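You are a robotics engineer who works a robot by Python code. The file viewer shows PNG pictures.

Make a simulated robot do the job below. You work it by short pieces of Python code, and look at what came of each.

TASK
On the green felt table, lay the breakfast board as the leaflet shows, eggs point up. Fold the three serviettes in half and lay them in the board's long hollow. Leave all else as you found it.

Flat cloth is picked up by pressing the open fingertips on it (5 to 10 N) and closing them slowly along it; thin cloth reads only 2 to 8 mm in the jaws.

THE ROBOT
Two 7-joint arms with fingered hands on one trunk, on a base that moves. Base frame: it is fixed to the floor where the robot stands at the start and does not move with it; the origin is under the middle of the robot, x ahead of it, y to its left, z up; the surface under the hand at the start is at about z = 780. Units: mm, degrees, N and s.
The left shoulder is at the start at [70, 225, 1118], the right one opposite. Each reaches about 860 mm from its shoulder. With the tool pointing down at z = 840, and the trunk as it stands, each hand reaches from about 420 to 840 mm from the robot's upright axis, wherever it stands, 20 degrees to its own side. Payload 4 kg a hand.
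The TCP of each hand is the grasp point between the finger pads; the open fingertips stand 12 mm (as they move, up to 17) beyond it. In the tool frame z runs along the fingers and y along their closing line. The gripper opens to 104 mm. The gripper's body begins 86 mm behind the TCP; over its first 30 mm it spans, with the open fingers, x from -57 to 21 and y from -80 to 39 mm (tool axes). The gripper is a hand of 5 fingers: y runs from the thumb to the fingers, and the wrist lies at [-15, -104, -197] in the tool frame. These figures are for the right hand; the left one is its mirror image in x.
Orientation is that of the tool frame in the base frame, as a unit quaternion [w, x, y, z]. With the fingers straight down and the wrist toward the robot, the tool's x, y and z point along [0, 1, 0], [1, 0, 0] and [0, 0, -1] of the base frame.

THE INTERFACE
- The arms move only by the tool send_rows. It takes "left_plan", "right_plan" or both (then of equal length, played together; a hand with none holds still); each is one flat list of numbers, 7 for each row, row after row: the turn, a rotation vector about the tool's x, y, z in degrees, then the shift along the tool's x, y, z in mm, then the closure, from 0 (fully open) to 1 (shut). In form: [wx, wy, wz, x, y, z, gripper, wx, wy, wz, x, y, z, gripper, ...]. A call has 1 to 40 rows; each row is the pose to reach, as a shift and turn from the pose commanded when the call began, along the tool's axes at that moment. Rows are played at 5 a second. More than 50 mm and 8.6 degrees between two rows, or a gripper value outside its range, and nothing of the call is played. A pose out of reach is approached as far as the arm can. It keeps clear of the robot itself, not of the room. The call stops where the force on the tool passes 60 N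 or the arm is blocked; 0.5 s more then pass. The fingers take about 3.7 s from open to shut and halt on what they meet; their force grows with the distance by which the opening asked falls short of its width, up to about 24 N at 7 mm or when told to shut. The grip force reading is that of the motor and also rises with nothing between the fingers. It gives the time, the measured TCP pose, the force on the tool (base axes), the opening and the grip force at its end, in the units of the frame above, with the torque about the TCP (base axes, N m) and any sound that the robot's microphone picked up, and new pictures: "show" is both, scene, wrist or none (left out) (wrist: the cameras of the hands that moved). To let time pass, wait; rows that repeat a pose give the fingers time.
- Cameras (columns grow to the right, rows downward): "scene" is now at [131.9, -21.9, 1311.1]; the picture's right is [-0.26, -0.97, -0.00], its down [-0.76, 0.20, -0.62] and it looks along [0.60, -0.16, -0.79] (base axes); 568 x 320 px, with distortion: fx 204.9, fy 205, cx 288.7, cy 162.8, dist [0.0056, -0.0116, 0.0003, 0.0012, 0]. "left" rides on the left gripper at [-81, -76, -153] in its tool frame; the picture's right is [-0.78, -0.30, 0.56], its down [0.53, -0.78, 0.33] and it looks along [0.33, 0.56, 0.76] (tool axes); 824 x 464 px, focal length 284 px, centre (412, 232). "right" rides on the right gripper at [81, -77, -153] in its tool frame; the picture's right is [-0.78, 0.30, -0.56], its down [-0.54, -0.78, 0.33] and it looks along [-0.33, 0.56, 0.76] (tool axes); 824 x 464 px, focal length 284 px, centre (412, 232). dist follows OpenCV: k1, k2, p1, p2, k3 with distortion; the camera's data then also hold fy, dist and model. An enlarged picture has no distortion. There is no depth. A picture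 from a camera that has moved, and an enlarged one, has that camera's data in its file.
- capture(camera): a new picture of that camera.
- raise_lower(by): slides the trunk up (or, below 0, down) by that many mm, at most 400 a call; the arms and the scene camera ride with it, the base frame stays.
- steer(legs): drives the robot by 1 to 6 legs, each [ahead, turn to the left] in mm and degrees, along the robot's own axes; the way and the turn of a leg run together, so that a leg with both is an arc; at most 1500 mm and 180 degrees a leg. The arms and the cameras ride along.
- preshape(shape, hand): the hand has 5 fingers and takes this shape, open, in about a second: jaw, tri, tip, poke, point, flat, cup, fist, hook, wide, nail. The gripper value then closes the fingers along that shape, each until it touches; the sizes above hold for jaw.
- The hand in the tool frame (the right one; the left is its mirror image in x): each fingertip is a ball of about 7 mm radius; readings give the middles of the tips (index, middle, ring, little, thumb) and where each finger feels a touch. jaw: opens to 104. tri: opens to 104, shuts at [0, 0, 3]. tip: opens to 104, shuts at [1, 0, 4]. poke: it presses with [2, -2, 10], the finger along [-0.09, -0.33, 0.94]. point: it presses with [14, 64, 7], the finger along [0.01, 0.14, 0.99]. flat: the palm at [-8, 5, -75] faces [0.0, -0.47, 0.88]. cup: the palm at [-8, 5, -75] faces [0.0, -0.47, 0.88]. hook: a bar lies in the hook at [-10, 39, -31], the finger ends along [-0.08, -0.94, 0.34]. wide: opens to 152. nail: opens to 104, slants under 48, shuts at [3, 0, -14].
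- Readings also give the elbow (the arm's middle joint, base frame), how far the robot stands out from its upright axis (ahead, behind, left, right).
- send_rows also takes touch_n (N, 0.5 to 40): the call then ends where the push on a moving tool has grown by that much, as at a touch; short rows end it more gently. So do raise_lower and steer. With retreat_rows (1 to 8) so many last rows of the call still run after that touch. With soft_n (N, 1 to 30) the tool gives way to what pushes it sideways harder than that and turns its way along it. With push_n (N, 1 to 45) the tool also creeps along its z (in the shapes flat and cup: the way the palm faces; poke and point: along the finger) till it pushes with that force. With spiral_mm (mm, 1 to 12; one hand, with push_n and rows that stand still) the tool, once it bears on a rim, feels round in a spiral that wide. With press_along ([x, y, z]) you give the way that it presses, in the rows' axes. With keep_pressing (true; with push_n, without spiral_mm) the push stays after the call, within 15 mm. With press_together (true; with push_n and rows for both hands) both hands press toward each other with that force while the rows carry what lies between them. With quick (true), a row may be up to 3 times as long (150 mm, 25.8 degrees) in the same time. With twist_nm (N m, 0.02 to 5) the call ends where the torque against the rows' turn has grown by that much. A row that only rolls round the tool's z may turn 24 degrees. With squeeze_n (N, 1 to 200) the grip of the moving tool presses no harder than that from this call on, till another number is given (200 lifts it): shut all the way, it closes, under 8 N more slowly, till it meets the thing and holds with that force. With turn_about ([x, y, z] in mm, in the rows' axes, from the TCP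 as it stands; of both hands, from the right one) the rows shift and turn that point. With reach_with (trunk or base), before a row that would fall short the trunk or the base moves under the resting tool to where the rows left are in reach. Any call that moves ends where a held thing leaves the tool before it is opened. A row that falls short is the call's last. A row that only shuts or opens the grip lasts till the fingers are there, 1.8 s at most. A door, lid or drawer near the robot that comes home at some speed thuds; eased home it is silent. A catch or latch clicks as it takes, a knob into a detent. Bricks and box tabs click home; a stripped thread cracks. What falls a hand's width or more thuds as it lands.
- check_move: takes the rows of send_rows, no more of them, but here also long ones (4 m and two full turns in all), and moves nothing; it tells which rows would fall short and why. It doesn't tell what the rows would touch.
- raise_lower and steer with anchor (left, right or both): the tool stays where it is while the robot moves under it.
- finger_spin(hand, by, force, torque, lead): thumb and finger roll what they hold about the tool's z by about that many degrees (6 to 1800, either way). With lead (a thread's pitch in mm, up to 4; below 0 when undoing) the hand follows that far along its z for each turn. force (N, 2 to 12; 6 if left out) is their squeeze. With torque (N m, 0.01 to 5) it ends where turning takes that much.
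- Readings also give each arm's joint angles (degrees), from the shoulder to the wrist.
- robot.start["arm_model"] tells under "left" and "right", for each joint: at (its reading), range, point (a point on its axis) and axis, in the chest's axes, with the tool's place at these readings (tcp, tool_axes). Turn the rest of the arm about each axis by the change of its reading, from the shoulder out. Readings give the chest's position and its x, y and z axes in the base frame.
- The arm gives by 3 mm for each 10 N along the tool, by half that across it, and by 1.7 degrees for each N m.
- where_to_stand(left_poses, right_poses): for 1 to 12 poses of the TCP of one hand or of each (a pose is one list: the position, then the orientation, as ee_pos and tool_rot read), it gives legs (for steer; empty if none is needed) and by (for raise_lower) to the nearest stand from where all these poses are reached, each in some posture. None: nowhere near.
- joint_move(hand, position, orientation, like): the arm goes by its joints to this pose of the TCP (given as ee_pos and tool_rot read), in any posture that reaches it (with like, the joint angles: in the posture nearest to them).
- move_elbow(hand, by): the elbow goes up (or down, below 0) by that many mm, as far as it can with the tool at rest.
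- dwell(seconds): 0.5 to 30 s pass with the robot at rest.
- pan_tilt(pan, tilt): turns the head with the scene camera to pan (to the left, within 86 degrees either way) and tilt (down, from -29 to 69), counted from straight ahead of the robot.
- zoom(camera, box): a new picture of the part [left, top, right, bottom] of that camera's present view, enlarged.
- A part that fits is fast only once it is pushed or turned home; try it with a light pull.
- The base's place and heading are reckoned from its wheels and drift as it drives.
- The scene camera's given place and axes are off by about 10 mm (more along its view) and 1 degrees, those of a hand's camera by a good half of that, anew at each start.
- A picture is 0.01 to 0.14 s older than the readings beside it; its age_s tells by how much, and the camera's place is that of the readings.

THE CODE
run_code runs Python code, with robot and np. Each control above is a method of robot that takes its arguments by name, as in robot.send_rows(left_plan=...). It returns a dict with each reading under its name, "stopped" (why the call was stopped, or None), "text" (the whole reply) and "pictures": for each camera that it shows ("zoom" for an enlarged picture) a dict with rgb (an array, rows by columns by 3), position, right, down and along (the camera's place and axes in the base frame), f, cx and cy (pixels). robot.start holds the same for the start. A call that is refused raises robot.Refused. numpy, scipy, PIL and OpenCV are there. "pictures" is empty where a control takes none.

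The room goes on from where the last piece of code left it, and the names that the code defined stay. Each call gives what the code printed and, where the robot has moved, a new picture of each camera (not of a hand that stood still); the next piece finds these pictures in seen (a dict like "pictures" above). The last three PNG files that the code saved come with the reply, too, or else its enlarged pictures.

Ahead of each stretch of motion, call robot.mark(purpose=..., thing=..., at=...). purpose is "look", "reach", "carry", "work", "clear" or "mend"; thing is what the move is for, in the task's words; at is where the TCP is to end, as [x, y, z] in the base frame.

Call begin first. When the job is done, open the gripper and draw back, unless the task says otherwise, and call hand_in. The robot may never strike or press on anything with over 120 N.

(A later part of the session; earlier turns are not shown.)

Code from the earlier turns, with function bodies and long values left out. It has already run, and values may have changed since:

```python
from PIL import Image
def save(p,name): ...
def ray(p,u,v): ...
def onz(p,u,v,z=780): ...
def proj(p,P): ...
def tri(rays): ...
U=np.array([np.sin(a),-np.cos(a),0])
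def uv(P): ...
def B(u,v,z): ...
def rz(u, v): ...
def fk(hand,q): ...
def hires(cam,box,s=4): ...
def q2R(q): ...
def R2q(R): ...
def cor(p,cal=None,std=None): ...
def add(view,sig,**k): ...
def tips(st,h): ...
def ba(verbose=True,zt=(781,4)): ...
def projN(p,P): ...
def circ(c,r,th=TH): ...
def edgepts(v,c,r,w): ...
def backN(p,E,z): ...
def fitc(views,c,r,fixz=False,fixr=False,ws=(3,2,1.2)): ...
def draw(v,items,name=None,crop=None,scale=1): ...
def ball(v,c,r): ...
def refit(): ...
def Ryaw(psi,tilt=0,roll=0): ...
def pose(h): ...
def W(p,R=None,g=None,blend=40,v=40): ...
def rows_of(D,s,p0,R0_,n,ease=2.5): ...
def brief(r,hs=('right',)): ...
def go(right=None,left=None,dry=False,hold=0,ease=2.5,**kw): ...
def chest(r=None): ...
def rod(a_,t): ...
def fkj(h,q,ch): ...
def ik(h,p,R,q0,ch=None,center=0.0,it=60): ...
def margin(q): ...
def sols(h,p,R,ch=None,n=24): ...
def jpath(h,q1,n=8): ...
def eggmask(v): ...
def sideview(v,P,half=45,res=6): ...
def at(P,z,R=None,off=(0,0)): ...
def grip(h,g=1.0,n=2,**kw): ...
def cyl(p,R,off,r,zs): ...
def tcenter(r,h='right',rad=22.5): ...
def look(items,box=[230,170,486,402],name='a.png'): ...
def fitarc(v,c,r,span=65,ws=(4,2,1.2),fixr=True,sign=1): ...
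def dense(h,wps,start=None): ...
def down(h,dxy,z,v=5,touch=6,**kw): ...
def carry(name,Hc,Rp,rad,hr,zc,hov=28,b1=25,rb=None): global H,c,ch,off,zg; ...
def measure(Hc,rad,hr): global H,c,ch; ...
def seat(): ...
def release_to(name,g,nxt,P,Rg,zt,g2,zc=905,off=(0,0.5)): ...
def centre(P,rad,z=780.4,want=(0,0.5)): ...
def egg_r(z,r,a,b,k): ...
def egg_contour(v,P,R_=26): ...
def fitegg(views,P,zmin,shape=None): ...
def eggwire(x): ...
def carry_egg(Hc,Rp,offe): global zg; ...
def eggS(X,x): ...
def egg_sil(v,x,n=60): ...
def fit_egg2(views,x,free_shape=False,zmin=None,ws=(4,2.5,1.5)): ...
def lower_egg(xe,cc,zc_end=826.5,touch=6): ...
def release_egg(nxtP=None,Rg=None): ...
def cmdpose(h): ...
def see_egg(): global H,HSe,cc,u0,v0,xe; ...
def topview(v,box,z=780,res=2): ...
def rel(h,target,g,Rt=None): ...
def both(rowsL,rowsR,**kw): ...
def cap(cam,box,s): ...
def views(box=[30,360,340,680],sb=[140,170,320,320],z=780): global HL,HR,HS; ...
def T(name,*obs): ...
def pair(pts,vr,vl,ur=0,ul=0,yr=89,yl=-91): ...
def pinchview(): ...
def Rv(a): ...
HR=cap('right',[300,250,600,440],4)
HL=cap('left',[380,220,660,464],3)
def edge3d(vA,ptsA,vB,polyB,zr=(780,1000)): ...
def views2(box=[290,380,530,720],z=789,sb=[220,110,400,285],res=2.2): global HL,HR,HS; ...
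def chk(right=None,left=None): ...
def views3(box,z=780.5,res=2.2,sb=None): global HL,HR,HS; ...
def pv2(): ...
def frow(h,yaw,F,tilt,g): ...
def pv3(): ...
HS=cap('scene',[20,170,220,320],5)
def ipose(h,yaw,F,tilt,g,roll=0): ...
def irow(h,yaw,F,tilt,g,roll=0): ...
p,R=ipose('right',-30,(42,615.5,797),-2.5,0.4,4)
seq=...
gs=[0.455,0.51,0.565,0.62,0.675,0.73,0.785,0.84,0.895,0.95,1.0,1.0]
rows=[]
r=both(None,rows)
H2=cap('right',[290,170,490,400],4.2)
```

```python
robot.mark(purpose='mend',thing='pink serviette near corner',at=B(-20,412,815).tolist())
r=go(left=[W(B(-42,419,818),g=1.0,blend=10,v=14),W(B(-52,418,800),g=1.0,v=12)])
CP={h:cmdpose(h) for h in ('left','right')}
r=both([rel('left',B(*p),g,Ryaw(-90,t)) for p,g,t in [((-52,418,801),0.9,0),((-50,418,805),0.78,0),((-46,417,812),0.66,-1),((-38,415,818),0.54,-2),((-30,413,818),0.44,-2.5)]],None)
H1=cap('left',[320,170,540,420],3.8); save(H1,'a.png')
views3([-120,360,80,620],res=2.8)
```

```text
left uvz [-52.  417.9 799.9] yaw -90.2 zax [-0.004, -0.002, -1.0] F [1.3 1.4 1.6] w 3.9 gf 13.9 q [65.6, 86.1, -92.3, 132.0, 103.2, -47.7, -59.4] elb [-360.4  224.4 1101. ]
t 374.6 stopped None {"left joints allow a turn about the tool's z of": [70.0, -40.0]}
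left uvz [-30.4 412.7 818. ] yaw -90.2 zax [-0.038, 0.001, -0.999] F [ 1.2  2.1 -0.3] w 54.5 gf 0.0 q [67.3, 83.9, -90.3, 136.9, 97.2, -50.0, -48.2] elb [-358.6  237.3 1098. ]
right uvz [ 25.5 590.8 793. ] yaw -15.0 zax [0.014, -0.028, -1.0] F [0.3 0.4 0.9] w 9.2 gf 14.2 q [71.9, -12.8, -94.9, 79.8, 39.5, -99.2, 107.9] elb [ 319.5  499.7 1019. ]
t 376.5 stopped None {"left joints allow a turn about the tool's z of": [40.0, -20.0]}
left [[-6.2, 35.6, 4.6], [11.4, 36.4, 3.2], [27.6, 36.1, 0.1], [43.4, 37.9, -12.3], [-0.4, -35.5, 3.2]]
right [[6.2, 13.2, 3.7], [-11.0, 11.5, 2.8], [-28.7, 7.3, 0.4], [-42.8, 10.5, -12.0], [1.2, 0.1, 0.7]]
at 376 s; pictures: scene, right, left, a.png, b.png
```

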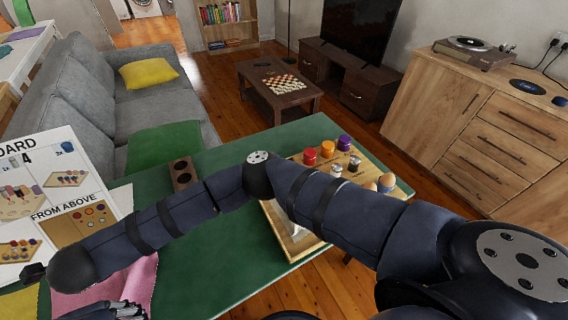

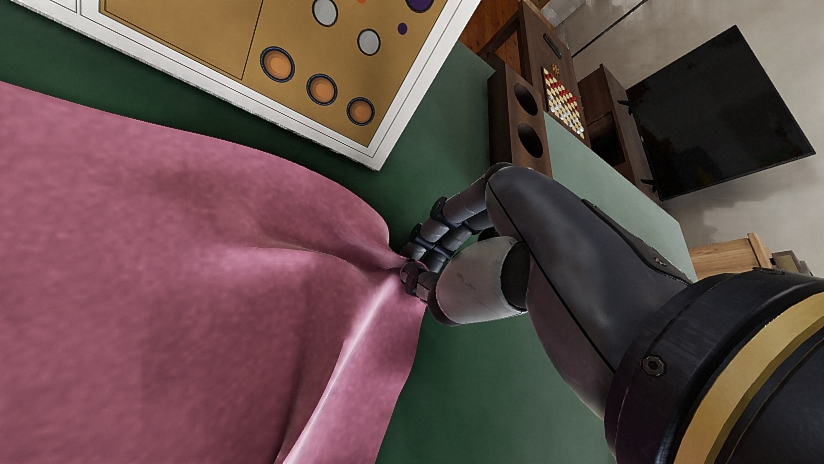

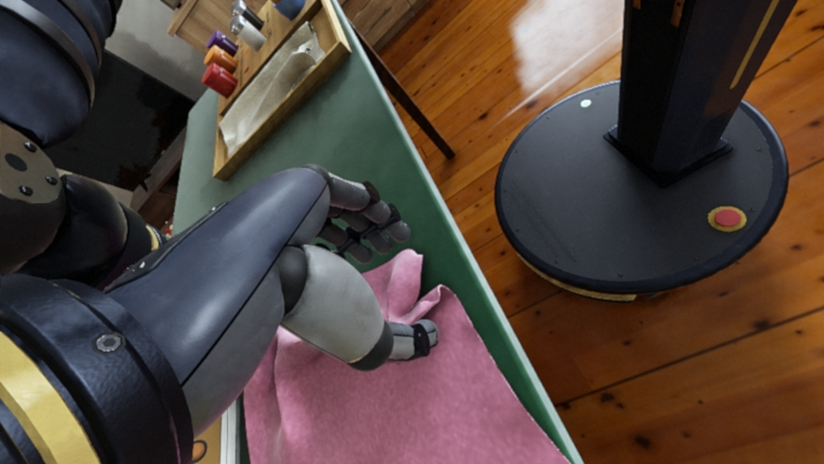

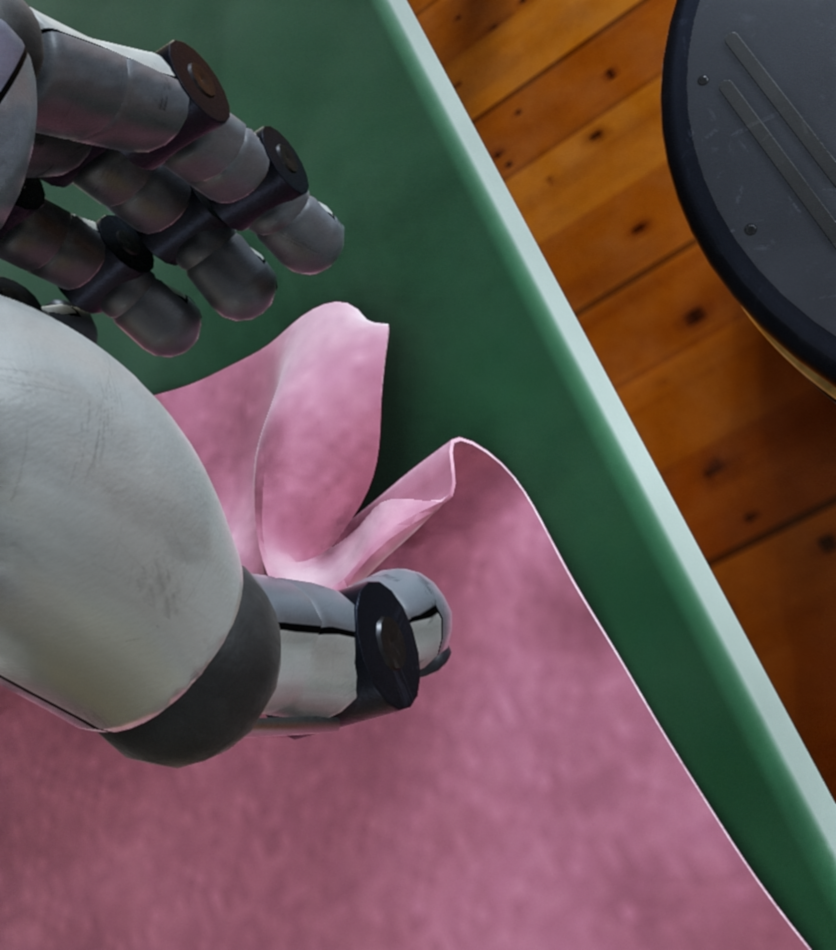

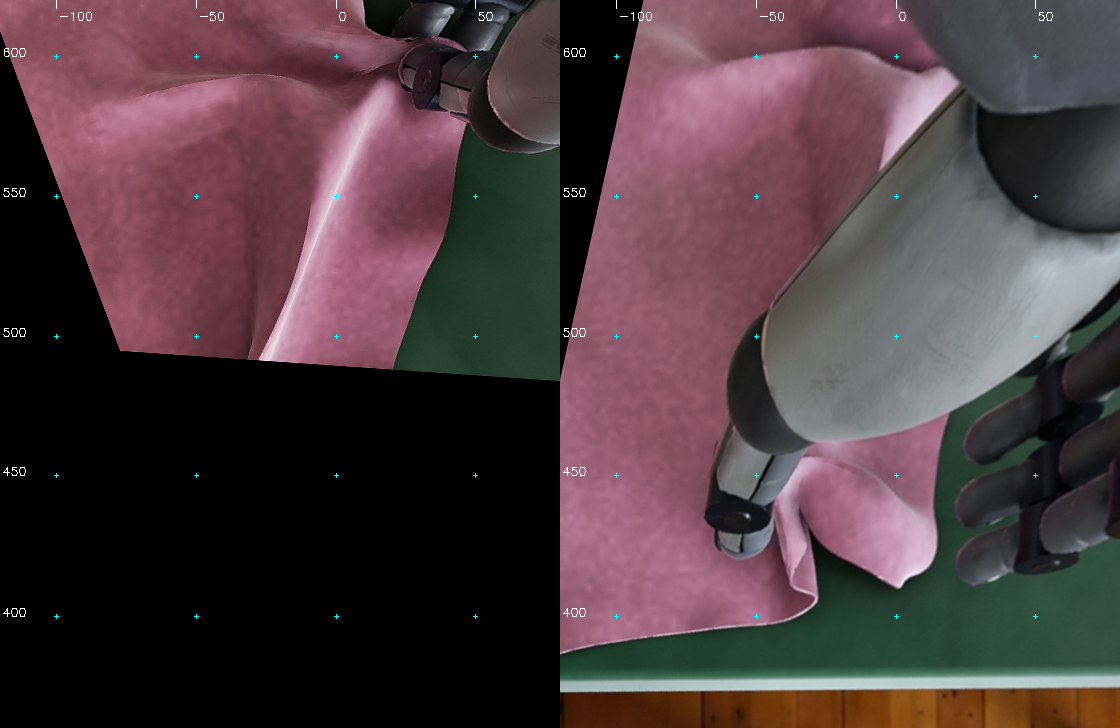

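```python
robot.mark(purpose='reach',thing='pink serviette near corner',at=B(-1,419,793).tolist())
r=go(left=[W(B(-3,416,816),Ryaw(-90,0),0.64,blend=10,v=14),W(B(0,417,796),Ryaw(-90,0),0.64,v=12)])
H1=cap('left',[340,200,500,380],5); save(H1,'a.png')
```

```text
left uvz [  0.  416.8 796.1] yaw -90.1 zax [-0.006, -0.001, -1.0] F [1.6 1.  2. ] w 38.7 gf 0.1 q [67.3, 77.7, -95.2, 135.5, 91.6, -44.7, -43.2] elb [-351.6  269.2 1083. ]
t 378.4 stopped None {"left joints allow a turn about the tool's z of": [30.0, -20.0]}
at 378 s; pictures: scene, left, a.png
```

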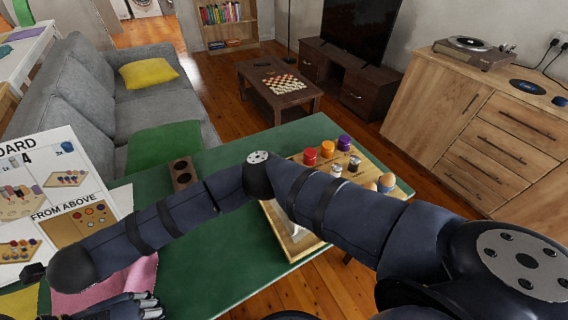

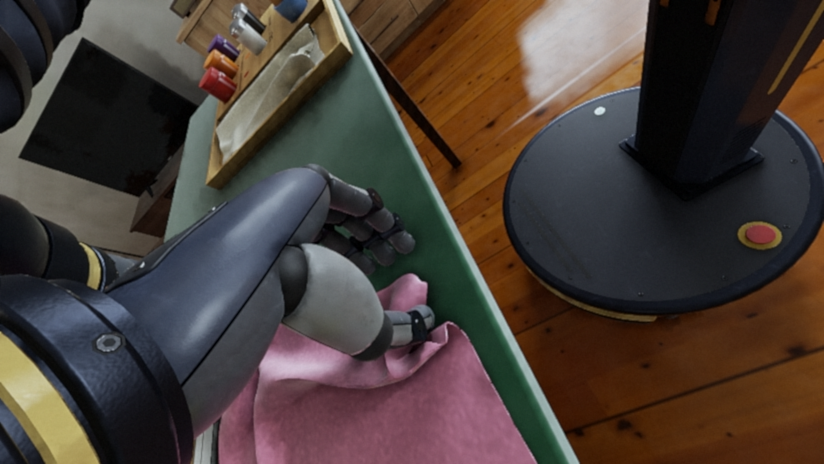

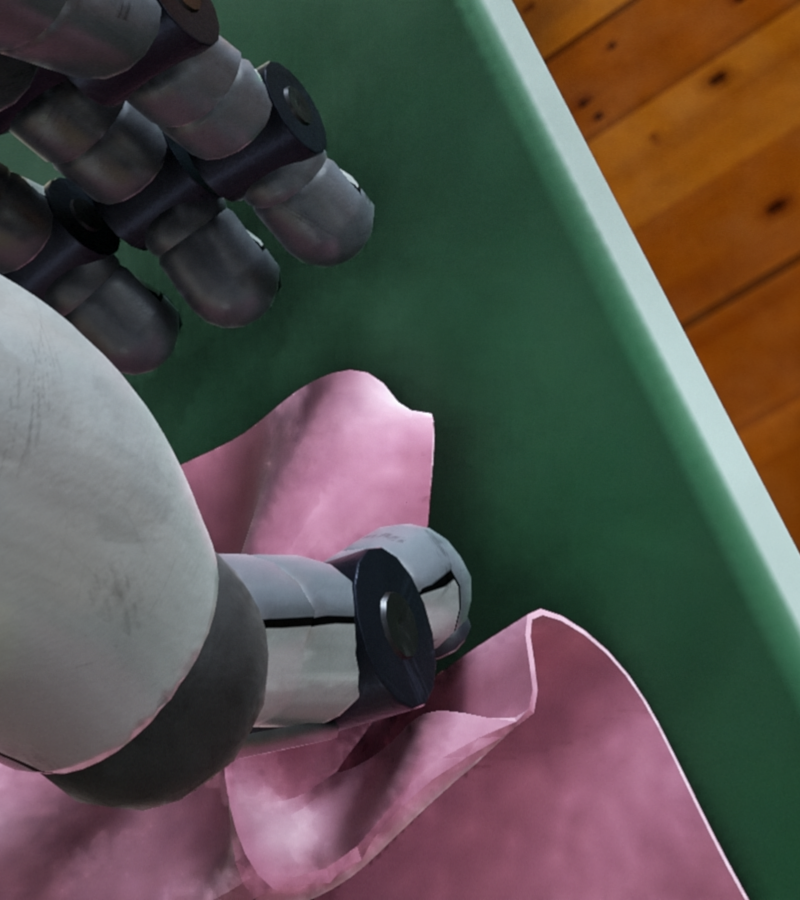

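```python
for nm,a,b in [('tip',(436.2,310),(432,413)),('crest',(408.3,299),(355,371))]:
    T(nm,(HL,*a),(H1,*b))
print([uv(onz(cor(H1),355,371,z)) for z in (781,786,791,796)])
print([uv(onz(cor(H1),432,413,z)) for z in (781,786,791,796)])
```

```text
tip [ -0.3 409.  782.7] [0. 0.]
crest [ 15.7 422.2 774.5] [0.3 0.3]
[array([ 12. , 418.6, 781. ]), array([  9.4, 416.1, 786. ]), array([  6.8, 413.6, 791. ]), array([  4.2, 411.1, 796. ])]
[array([  0.5, 409.8, 781. ]), array([ -1.8, 407.5, 786. ]), array([ -4.1, 405.3, 791. ]), array([ -6.4, 403.1, 796. ])]
at 378 s; pictures: none, as the robot has not moved
```

```python
CP={h:cmdpose(h) for h in ('left','right')}
seq=[(20,787.2,0.67),(15,786.8,0.70),(10,786.8,0.735),(6,786.8,0.77),(2,786.9,0.81),(-1,787.2,0.85),(-3,787.6,0.90),(-4,788,0.95),(-5,788,1.0),(-5,788,1.0)]
r=both([frow('left',-90,(u_,420,z),-1.0,g) for u_,z,g in seq],None)
H1=cap('left',[340,200,500,380],5); save(H1,'a.png')
```

```text
left uvz [-11.8 420.  792.4] yaw -90.2 zax [-0.018, -0.004, -1.0] F [-0.8  1.2  1.8] w 9.2 gf 13.9 q [67.0, 78.7, -94.9, 134.1, 93.4, -45.5, -46.2] elb [-353.2  263.6 1085. ]
right uvz [ 25.5 590.8 793. ] yaw -15.0 zax [0.014, -0.028, -1.0] F [0.3 0.3 1.1] w 9.2 gf 13.8 q [71.9, -12.8, -94.9, 79.8, 39.5, -99.2, 107.9] elb [ 319.5  499.7 1019. ]
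t 381.3 stopped None {"left joints allow a turn about the tool's z of": [40.0, -30.0]}
left [[-6.3, 8.3, 1.9], [11.2, 8.7, 1.9], [27.0, 7.2, 1.0], [42.8, 9.2, -11.9], [-1.3, -1.0, -1.5]]
right [[6.2, 13.2, 3.7], [-11.0, 11.5, 2.8], [-28.7, 7.3, 0.4], [-42.8, 10.5, -12.0], [1.2, 0.1, 0.7]]
at 381 s; pictures: scene, left, a.png
```

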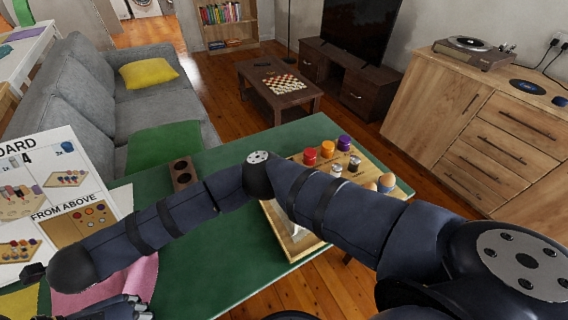

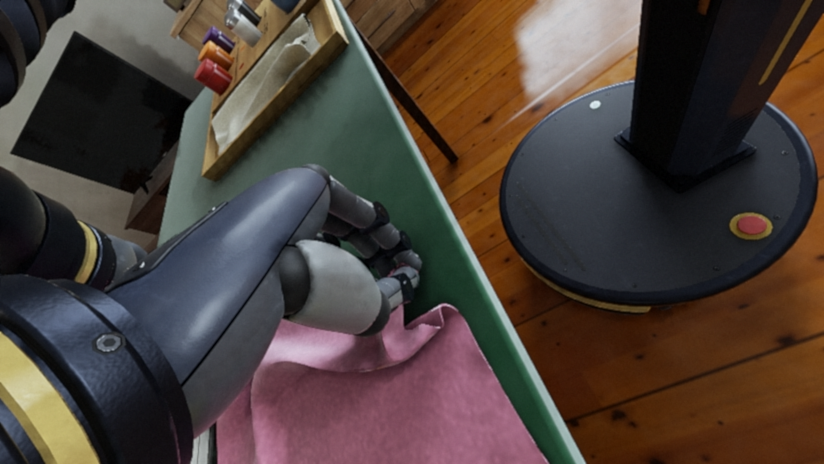

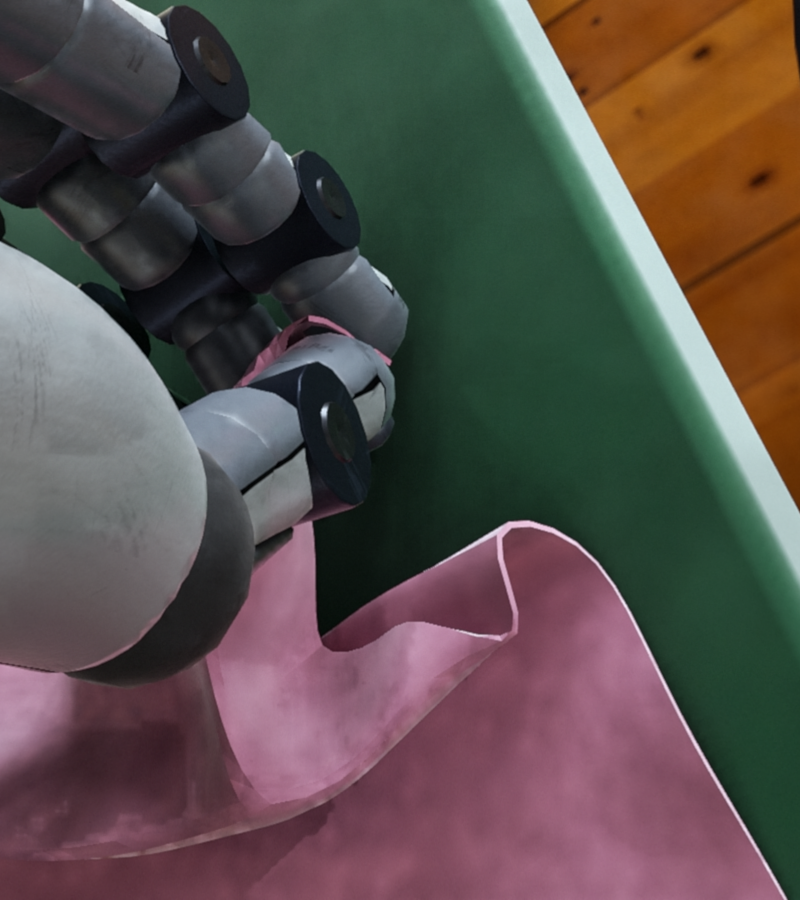

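```python
robot.mark(purpose='carry',thing='pink serviette',at=B(430,446,1075).tolist())
Lw=[W(B(-5,420,812),blend=12,v=14),W(B(60,422,860),Ryaw(-90),blend=40,v=25)]
Rw=[W(B(27,594,812),blend=12,v=14),W(B(66,602,858),Ryaw(0),blend=40,v=25)]
r=go(left=Lw,right=Rw)
print(r['left_gripper_width'],r['right_gripper_width'],r['left_gripper_force'],r['right_gripper_force'])
pv3()
```

```text
right uvz [ 66.7 602.6 858.1] yaw 0.0 zax [0.003, -0.002, -1.0] F [ 0.3  0.3 -1.7] w 9.2 gf 14.0 q [79.4, -0.2, -91.3, 97.1, 42.7, -95.2, 96.5] elb [ 390.7  524.  1059. ]
left uvz [ 60.4 422.3 860.1] yaw -90.1 zax [-0.006, -0.001, -1.0] F [ 0.7  1.6 -0.2] w 6.4 gf 14.0 q [75.9, 67.6, -90.1, 140.8, 89.7, -51.2, -22.5] elb [-332.   327.2 1085. ]
t 383.4 stopped None {"left joints allow a turn about the tool's z of": [40.0, 0.0], "right joints allow a turn about the tool's z of": [70.0, -180.0]}
6.4 9.2 14.0 14.0
at 383 s; pictures: scene, right, left, a.png
```

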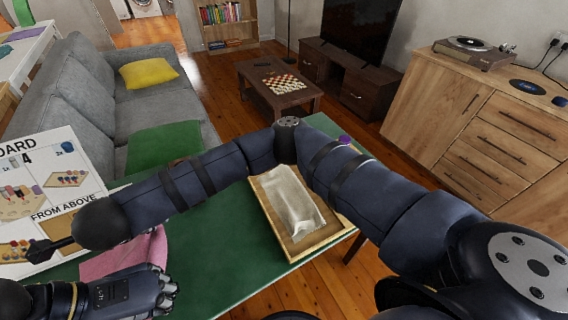

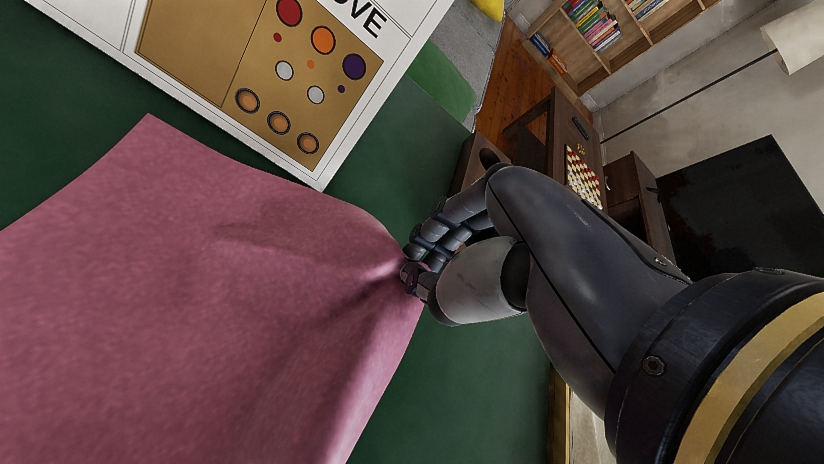

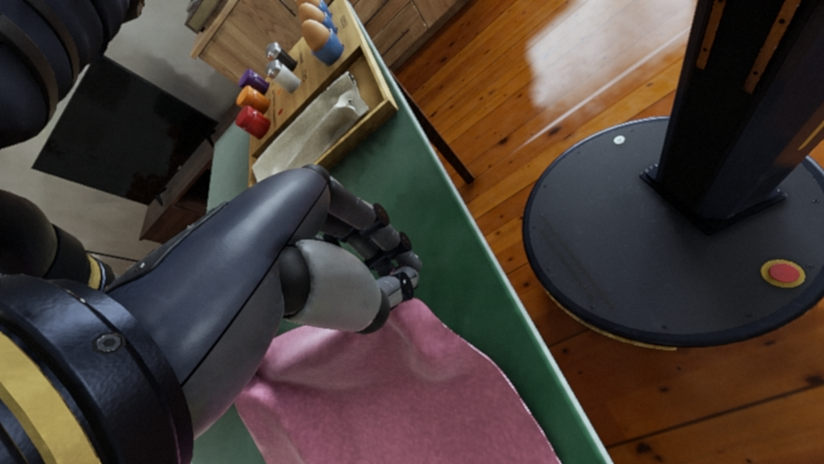

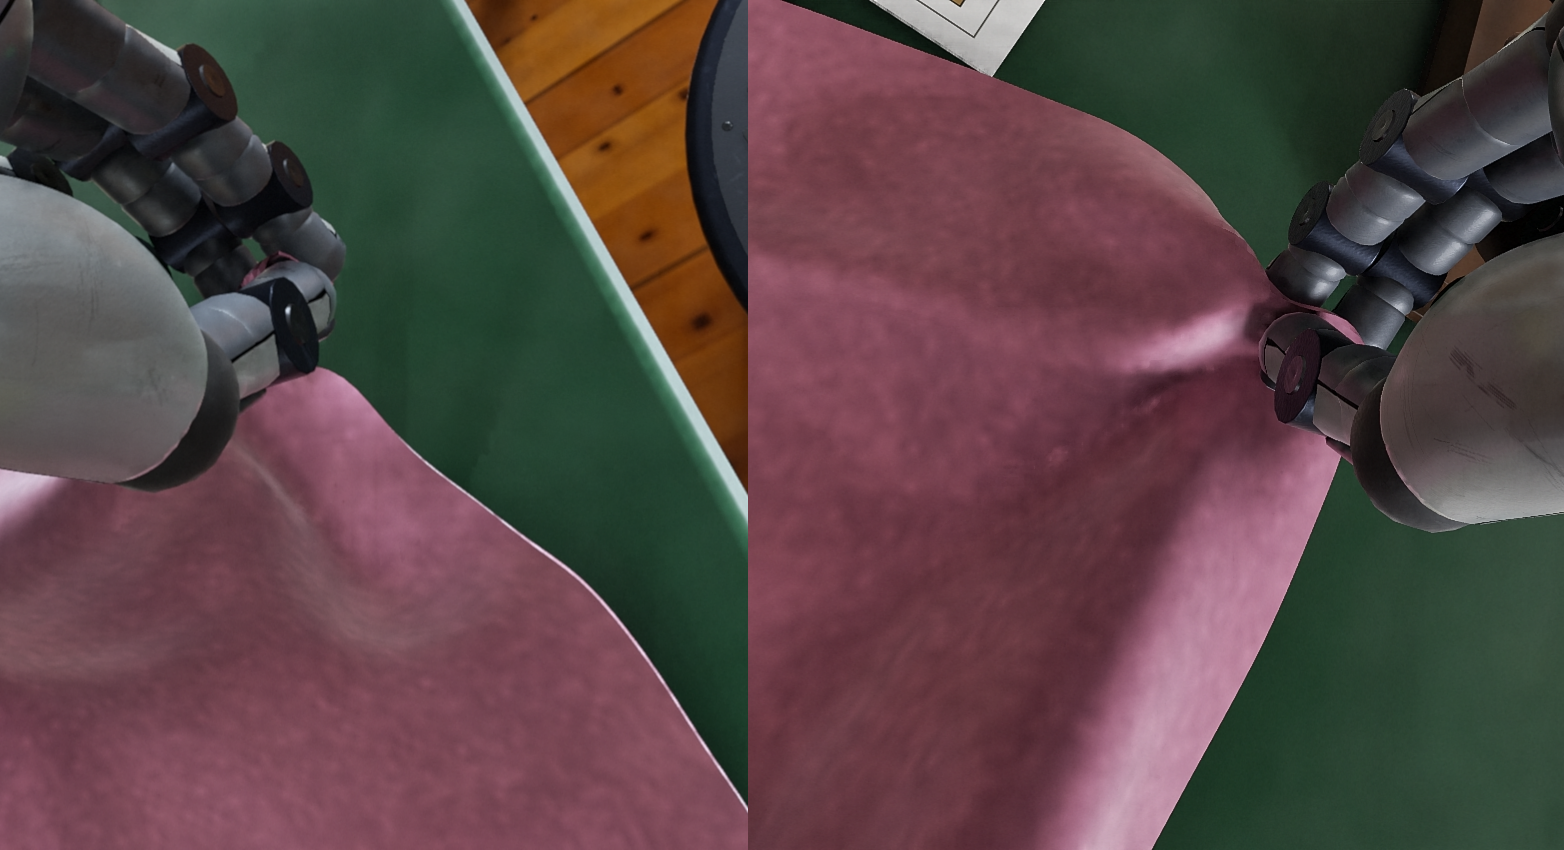

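```python
Lw=[W(B(190,426,945),blend=60,v=35),W(B(245,430,1072),blend=40,v=35),W(B(330,440,1080),blend=30,v=30),W(B(440,440,1070),v=22)]
Rw=[W(B(192,608,940),blend=60,v=35),W(B(245,615,1065),blend=40,v=35),W(B(330,630,1073),blend=30,v=30),W(B(440,630,1063),v=22)]
r=go(left=Lw,right=Rw)
def hang():
    global HS,HR,HL
    HS=cap('scene',[180,60,420,300],4); HR=cap('right',[150,100,620,464],2); HL=cap('left',[204,100,674,464],2)
    save(HS,'a.png'); save(HR,'b.png'); save(HL,'c.png')
hang()
```

```text
right uvz [ 441.   629.9 1062.7] yaw 0.0 zax [0.0, 0.0, -1.0] F [-0.8 -2.1 -1.7] w 9.2 gf 13.7 q [95.9, 62.8, -69.2, 119.8, 74.1, -91.0, 55.2] elb [ 699.6  371.7 1143.9]
left uvz [ 440.5  440.6 1070.2] yaw -90.1 zax [-0.004, -0.001, -1.0] F [0.8 3.1 1.6] w 6.2 gf 14.3 q [114.9, -7.8, -85.5, 91.2, 108.1, -54.0, 11.1] elb [  27.   486.6 1258. ]
t 387.7 stopped None {"left joints allow a turn about the tool's z of": [30.0, -40.0], "right joints allow a turn about the tool's z of": [140.0, -200.0]}
at 390 s; pictures: scene, right, left, a.png, b.png, c.png
```

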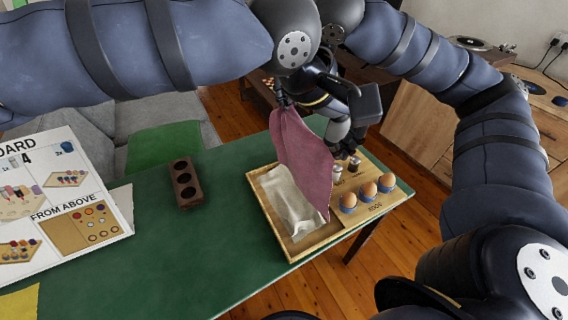

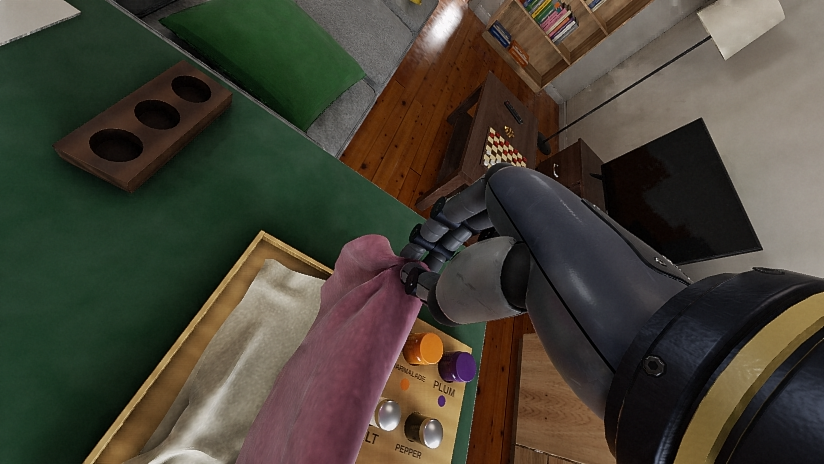

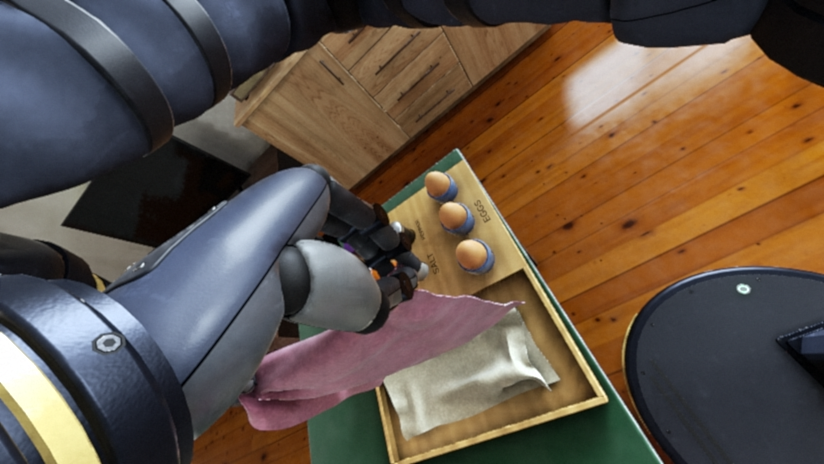

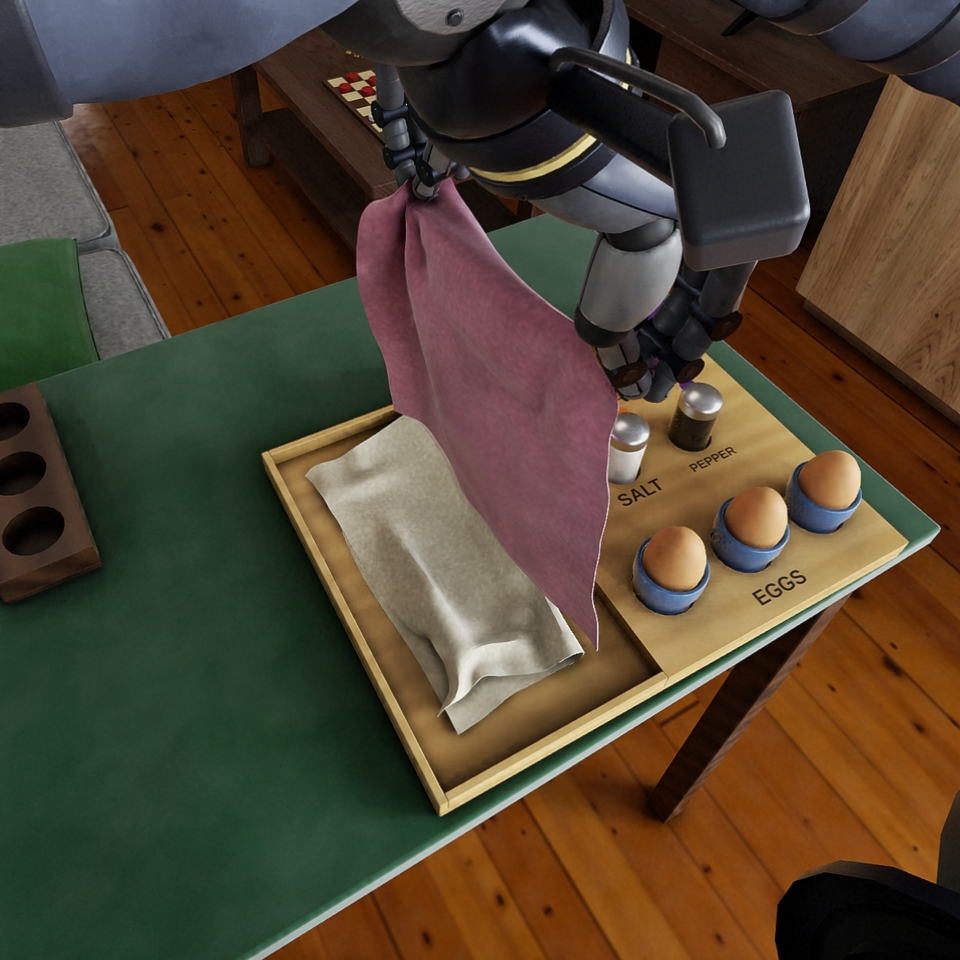

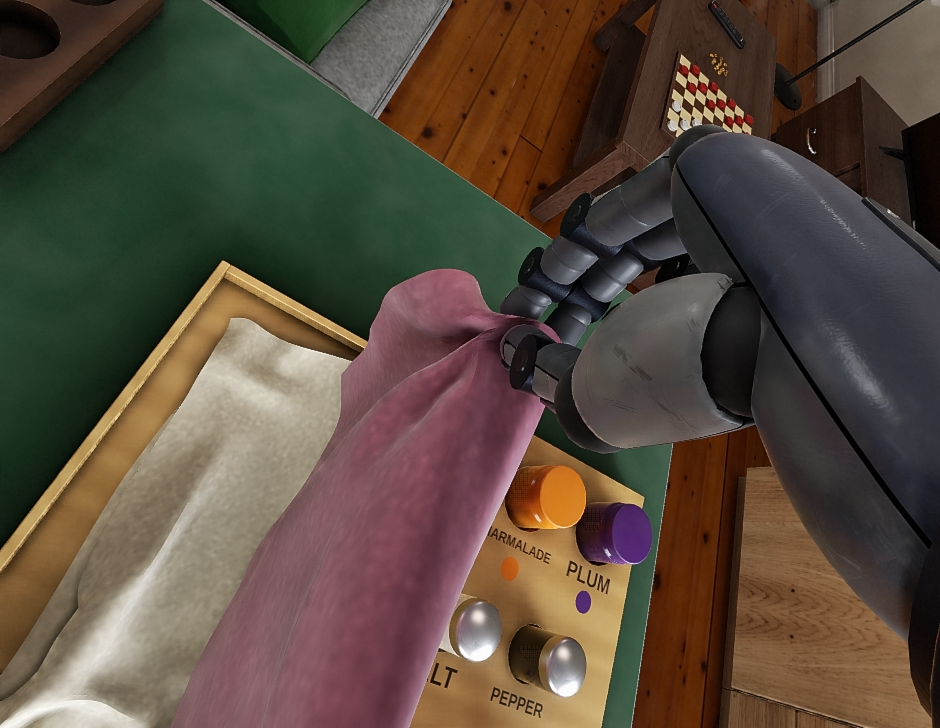

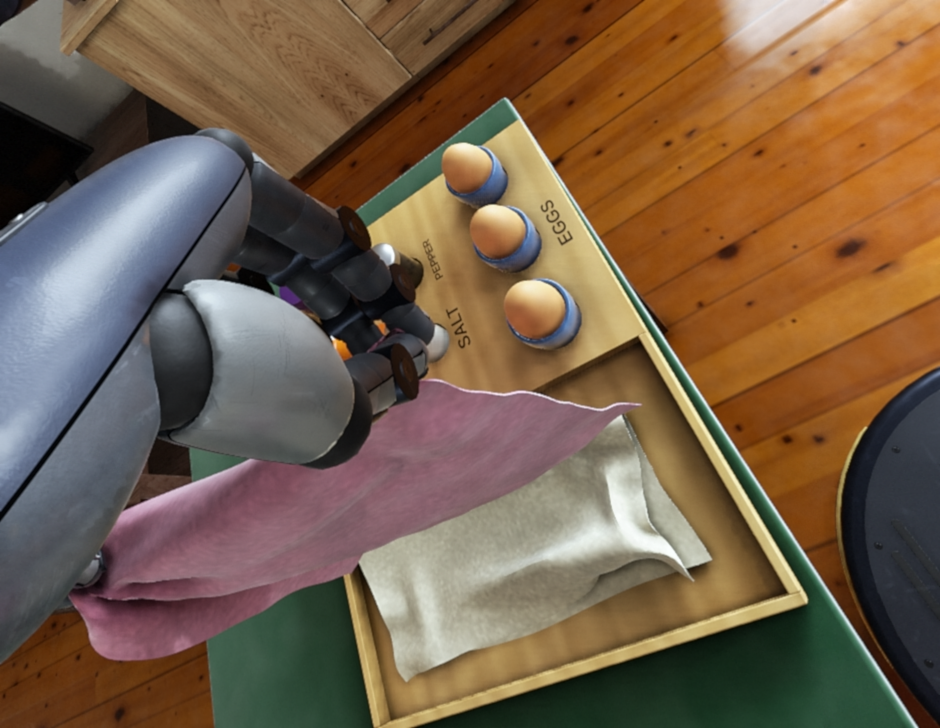

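```python
T('near bottom',(HS,598,650),(HL,640,405))
T('far bottom',(HS,395,411),(HL,352,573),(HR,342,375))
T('far bottom2',(HS,395,411),(HR,342,375))
T('far bottom3',(HS,395,411),(HL,352,573))
def onu(v,x,y,u_):
    o,d=ray(cor(v),x,y); t=(u_-o@U)/(d@U); return uv(o+t*d)
for u_ in (430,440,450): print(u_,onu(HS,598,650,u_),onu(HS,395,411,u_),onu(HS,480,515,u_),onu(HS,520,280,u_))
```

```text
near bottom [444.8 412.9 854.9] [1.1 1.1]
far bottom [431.1 659.5 842.8] [0.8 0.9 0.4]
far bottom2 [430.4 659.  843.7] [0.4 0.4]
far bottom3 [433.4 665.9 835.1] [0.2 0.2]
430 [430.  403.8 886.5] [430.  659.1 843.7] [430.  531.3 861. ] [ 430.   518.7 1074.2]
440 [440.  410.9 864.1] [440.  679.3 819. ] [440.  544.9 837.2] [ 440.   531.7 1061.3]
450 [450.  418.  841.6] [450.  699.5 794.3] [450.  558.5 813.5] [ 450.   544.7 1048.4]
at 390 s; pictures: none, as the robot has not moved
```

```python
robot.mark(purpose='carry',thing='pink serviette',at=B(415,451,953).tolist())
def pair(path,dl=(-6,451,-3),dr=(6,641,2),RL=None,RR=None):
    Lw=[];Rw=[]
    for q in path:
        u_,z,bl,v_=q[:4]; lean=q[4] if len(q)>4 else None
        Lw.append(W(B(u_+dl[0],dl[1],z+dl[2]),None if lean is None else Rv(lean)@Ryaw(-90),blend=bl,v=v_))
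        Rw.append(W(B(u_+dr[0],dr[1],z+dr[2]),None if lean is None else Rv(lean)@Ryaw(0),blend=bl,v=v_))
    return dict(left=Lw,right=Rw)
r=go(**pair([(478,1040,15,16),(476,1012,12,10),(415,953,10,14)]))
hang()
```

```text
right uvz [420.8 640.7 954.2] yaw 0.0 zax [0.0, 0.0, -1.0] F [ 1.7 -1.1 -1.4] w 9.1 gf 13.8 q [83.0, 62.1, -75.4, 123.7, 59.3, -81.1, 62.2] elb [ 697.4  376.3 1103. ]
left uvz [408.8 451.5 950.1] yaw -90.1 zax [0.002, 0.0, -1.0] F [2.3 3.4 1.7] w 6.2 gf 14.1 q [97.4, -2.8, -91.2, 101.9, 86.7, -51.0, 17.1] elb [  -2.4  519.1 1162. ]
t 393.1 stopped None {"left joints allow a turn about the tool's z of": [40.0, -70.0], "right joints allow a turn about the tool's z of": [120.0, -220.0]}
at 393 s; pictures: scene, right, left, a.png, b.png, c.png
```

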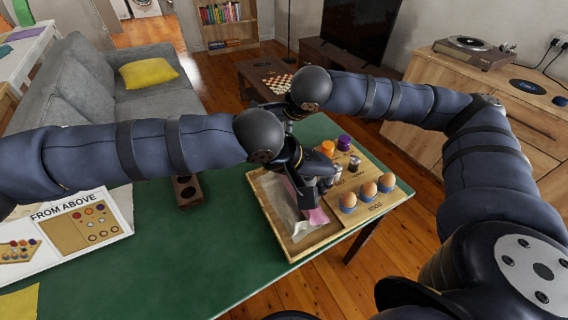

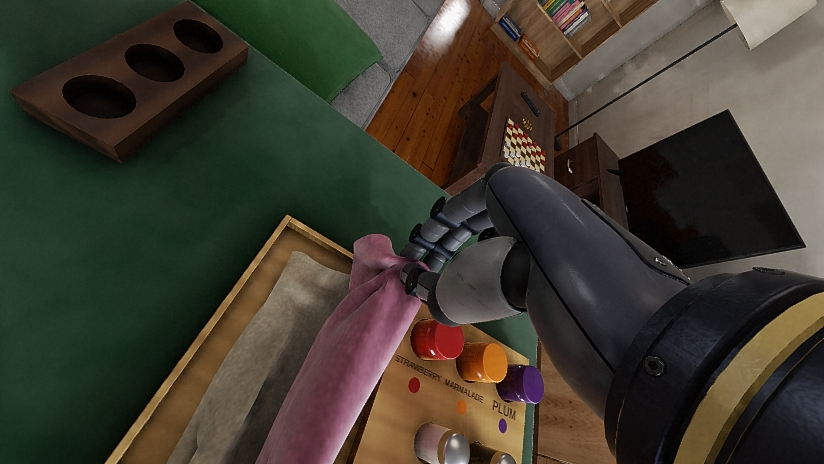

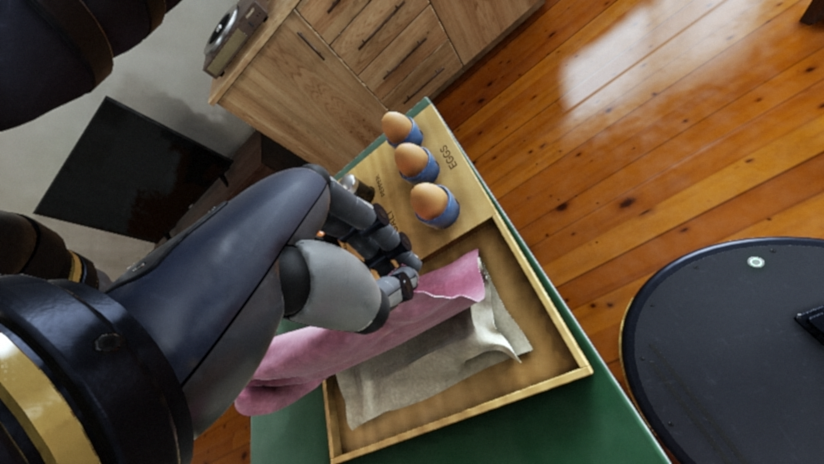

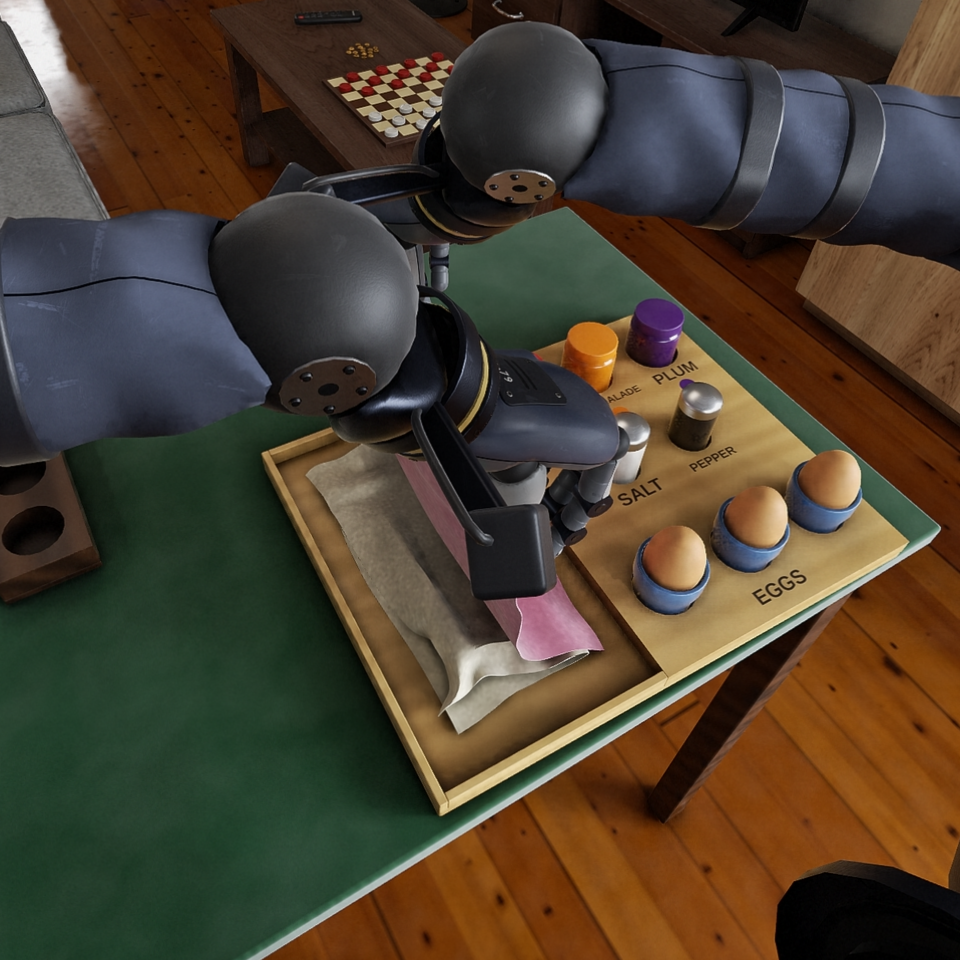

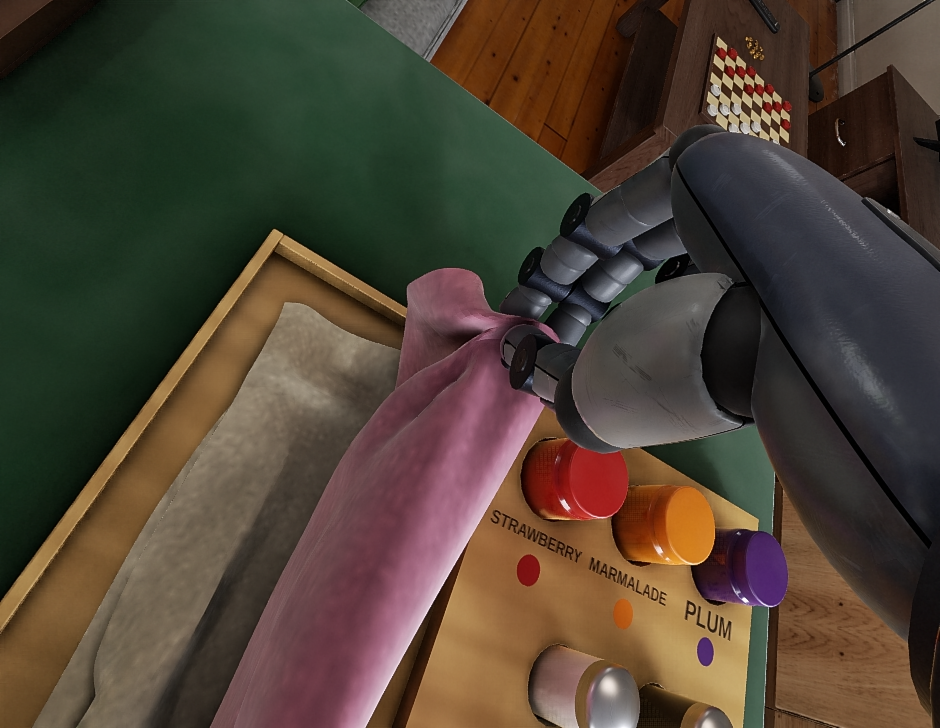

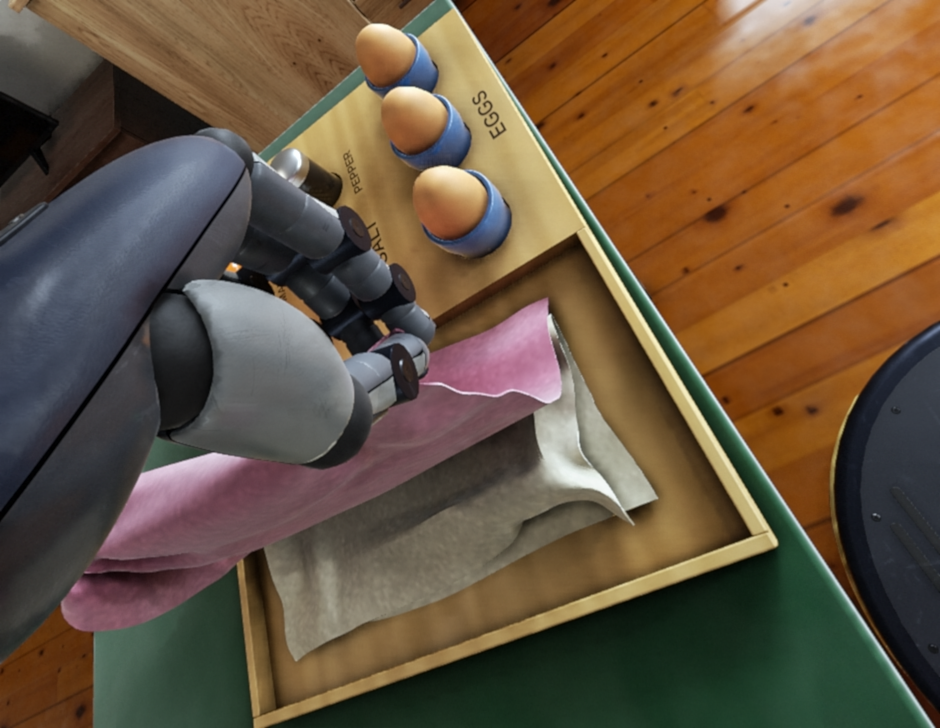

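```python
robot.mark(purpose='work',thing='pink serviette',at=B(450,451,828).tolist())
r=go(**pair([(352,888,14,16,0),(405,872,25,14,6),(447,832,10,12,12)],dl=(-2,451,-2),dr=(2,641,1)))
def views4(box=[290,380,530,720],z=796,sb=[220,110,400,285],res=2.2):
    global HS,HR,HL
    HS=cap('scene',sb,5); save(HS,'a.png')
    HR=cap('right',[150,100,620,464],2); HL=cap('left',[204,100,674,464],2)
    Image.fromarray(np.hstack([topview(v,box,z=z,res=res) for v in (HS,HR,HL)])).save('b.png')
views4()
```

```text
right uvz [449.7 640.8 832.1] yaw 0.0 zax [0.204, -0.001, -0.979] F [-0.9 -1.   0.4] w 9.1 gf 14.3 q [72.9, 59.8, -87.8, 121.4, 37.4, -78.0, 65.7] elb [ 690.   380.6 1067. ]
left uvz [444.8 451.5 829.1] yaw -90.1 zax [0.206, 0.001, -0.978] F [0.7 2.4 1.9] w 6.2 gf 14.0 q [74.8, -2.4, -97.9, 98.5, 59.7, -37.8, 18.8] elb [  -4.   509.3 1032. ]
t 397.2 stopped None {"left joints allow a turn about the tool's z of": [10.0, -70.0], "right joints allow a turn about the tool's z of": [110.0, -220.0]}
at 397 s; pictures: scene, right, left, a.png, b.png
```

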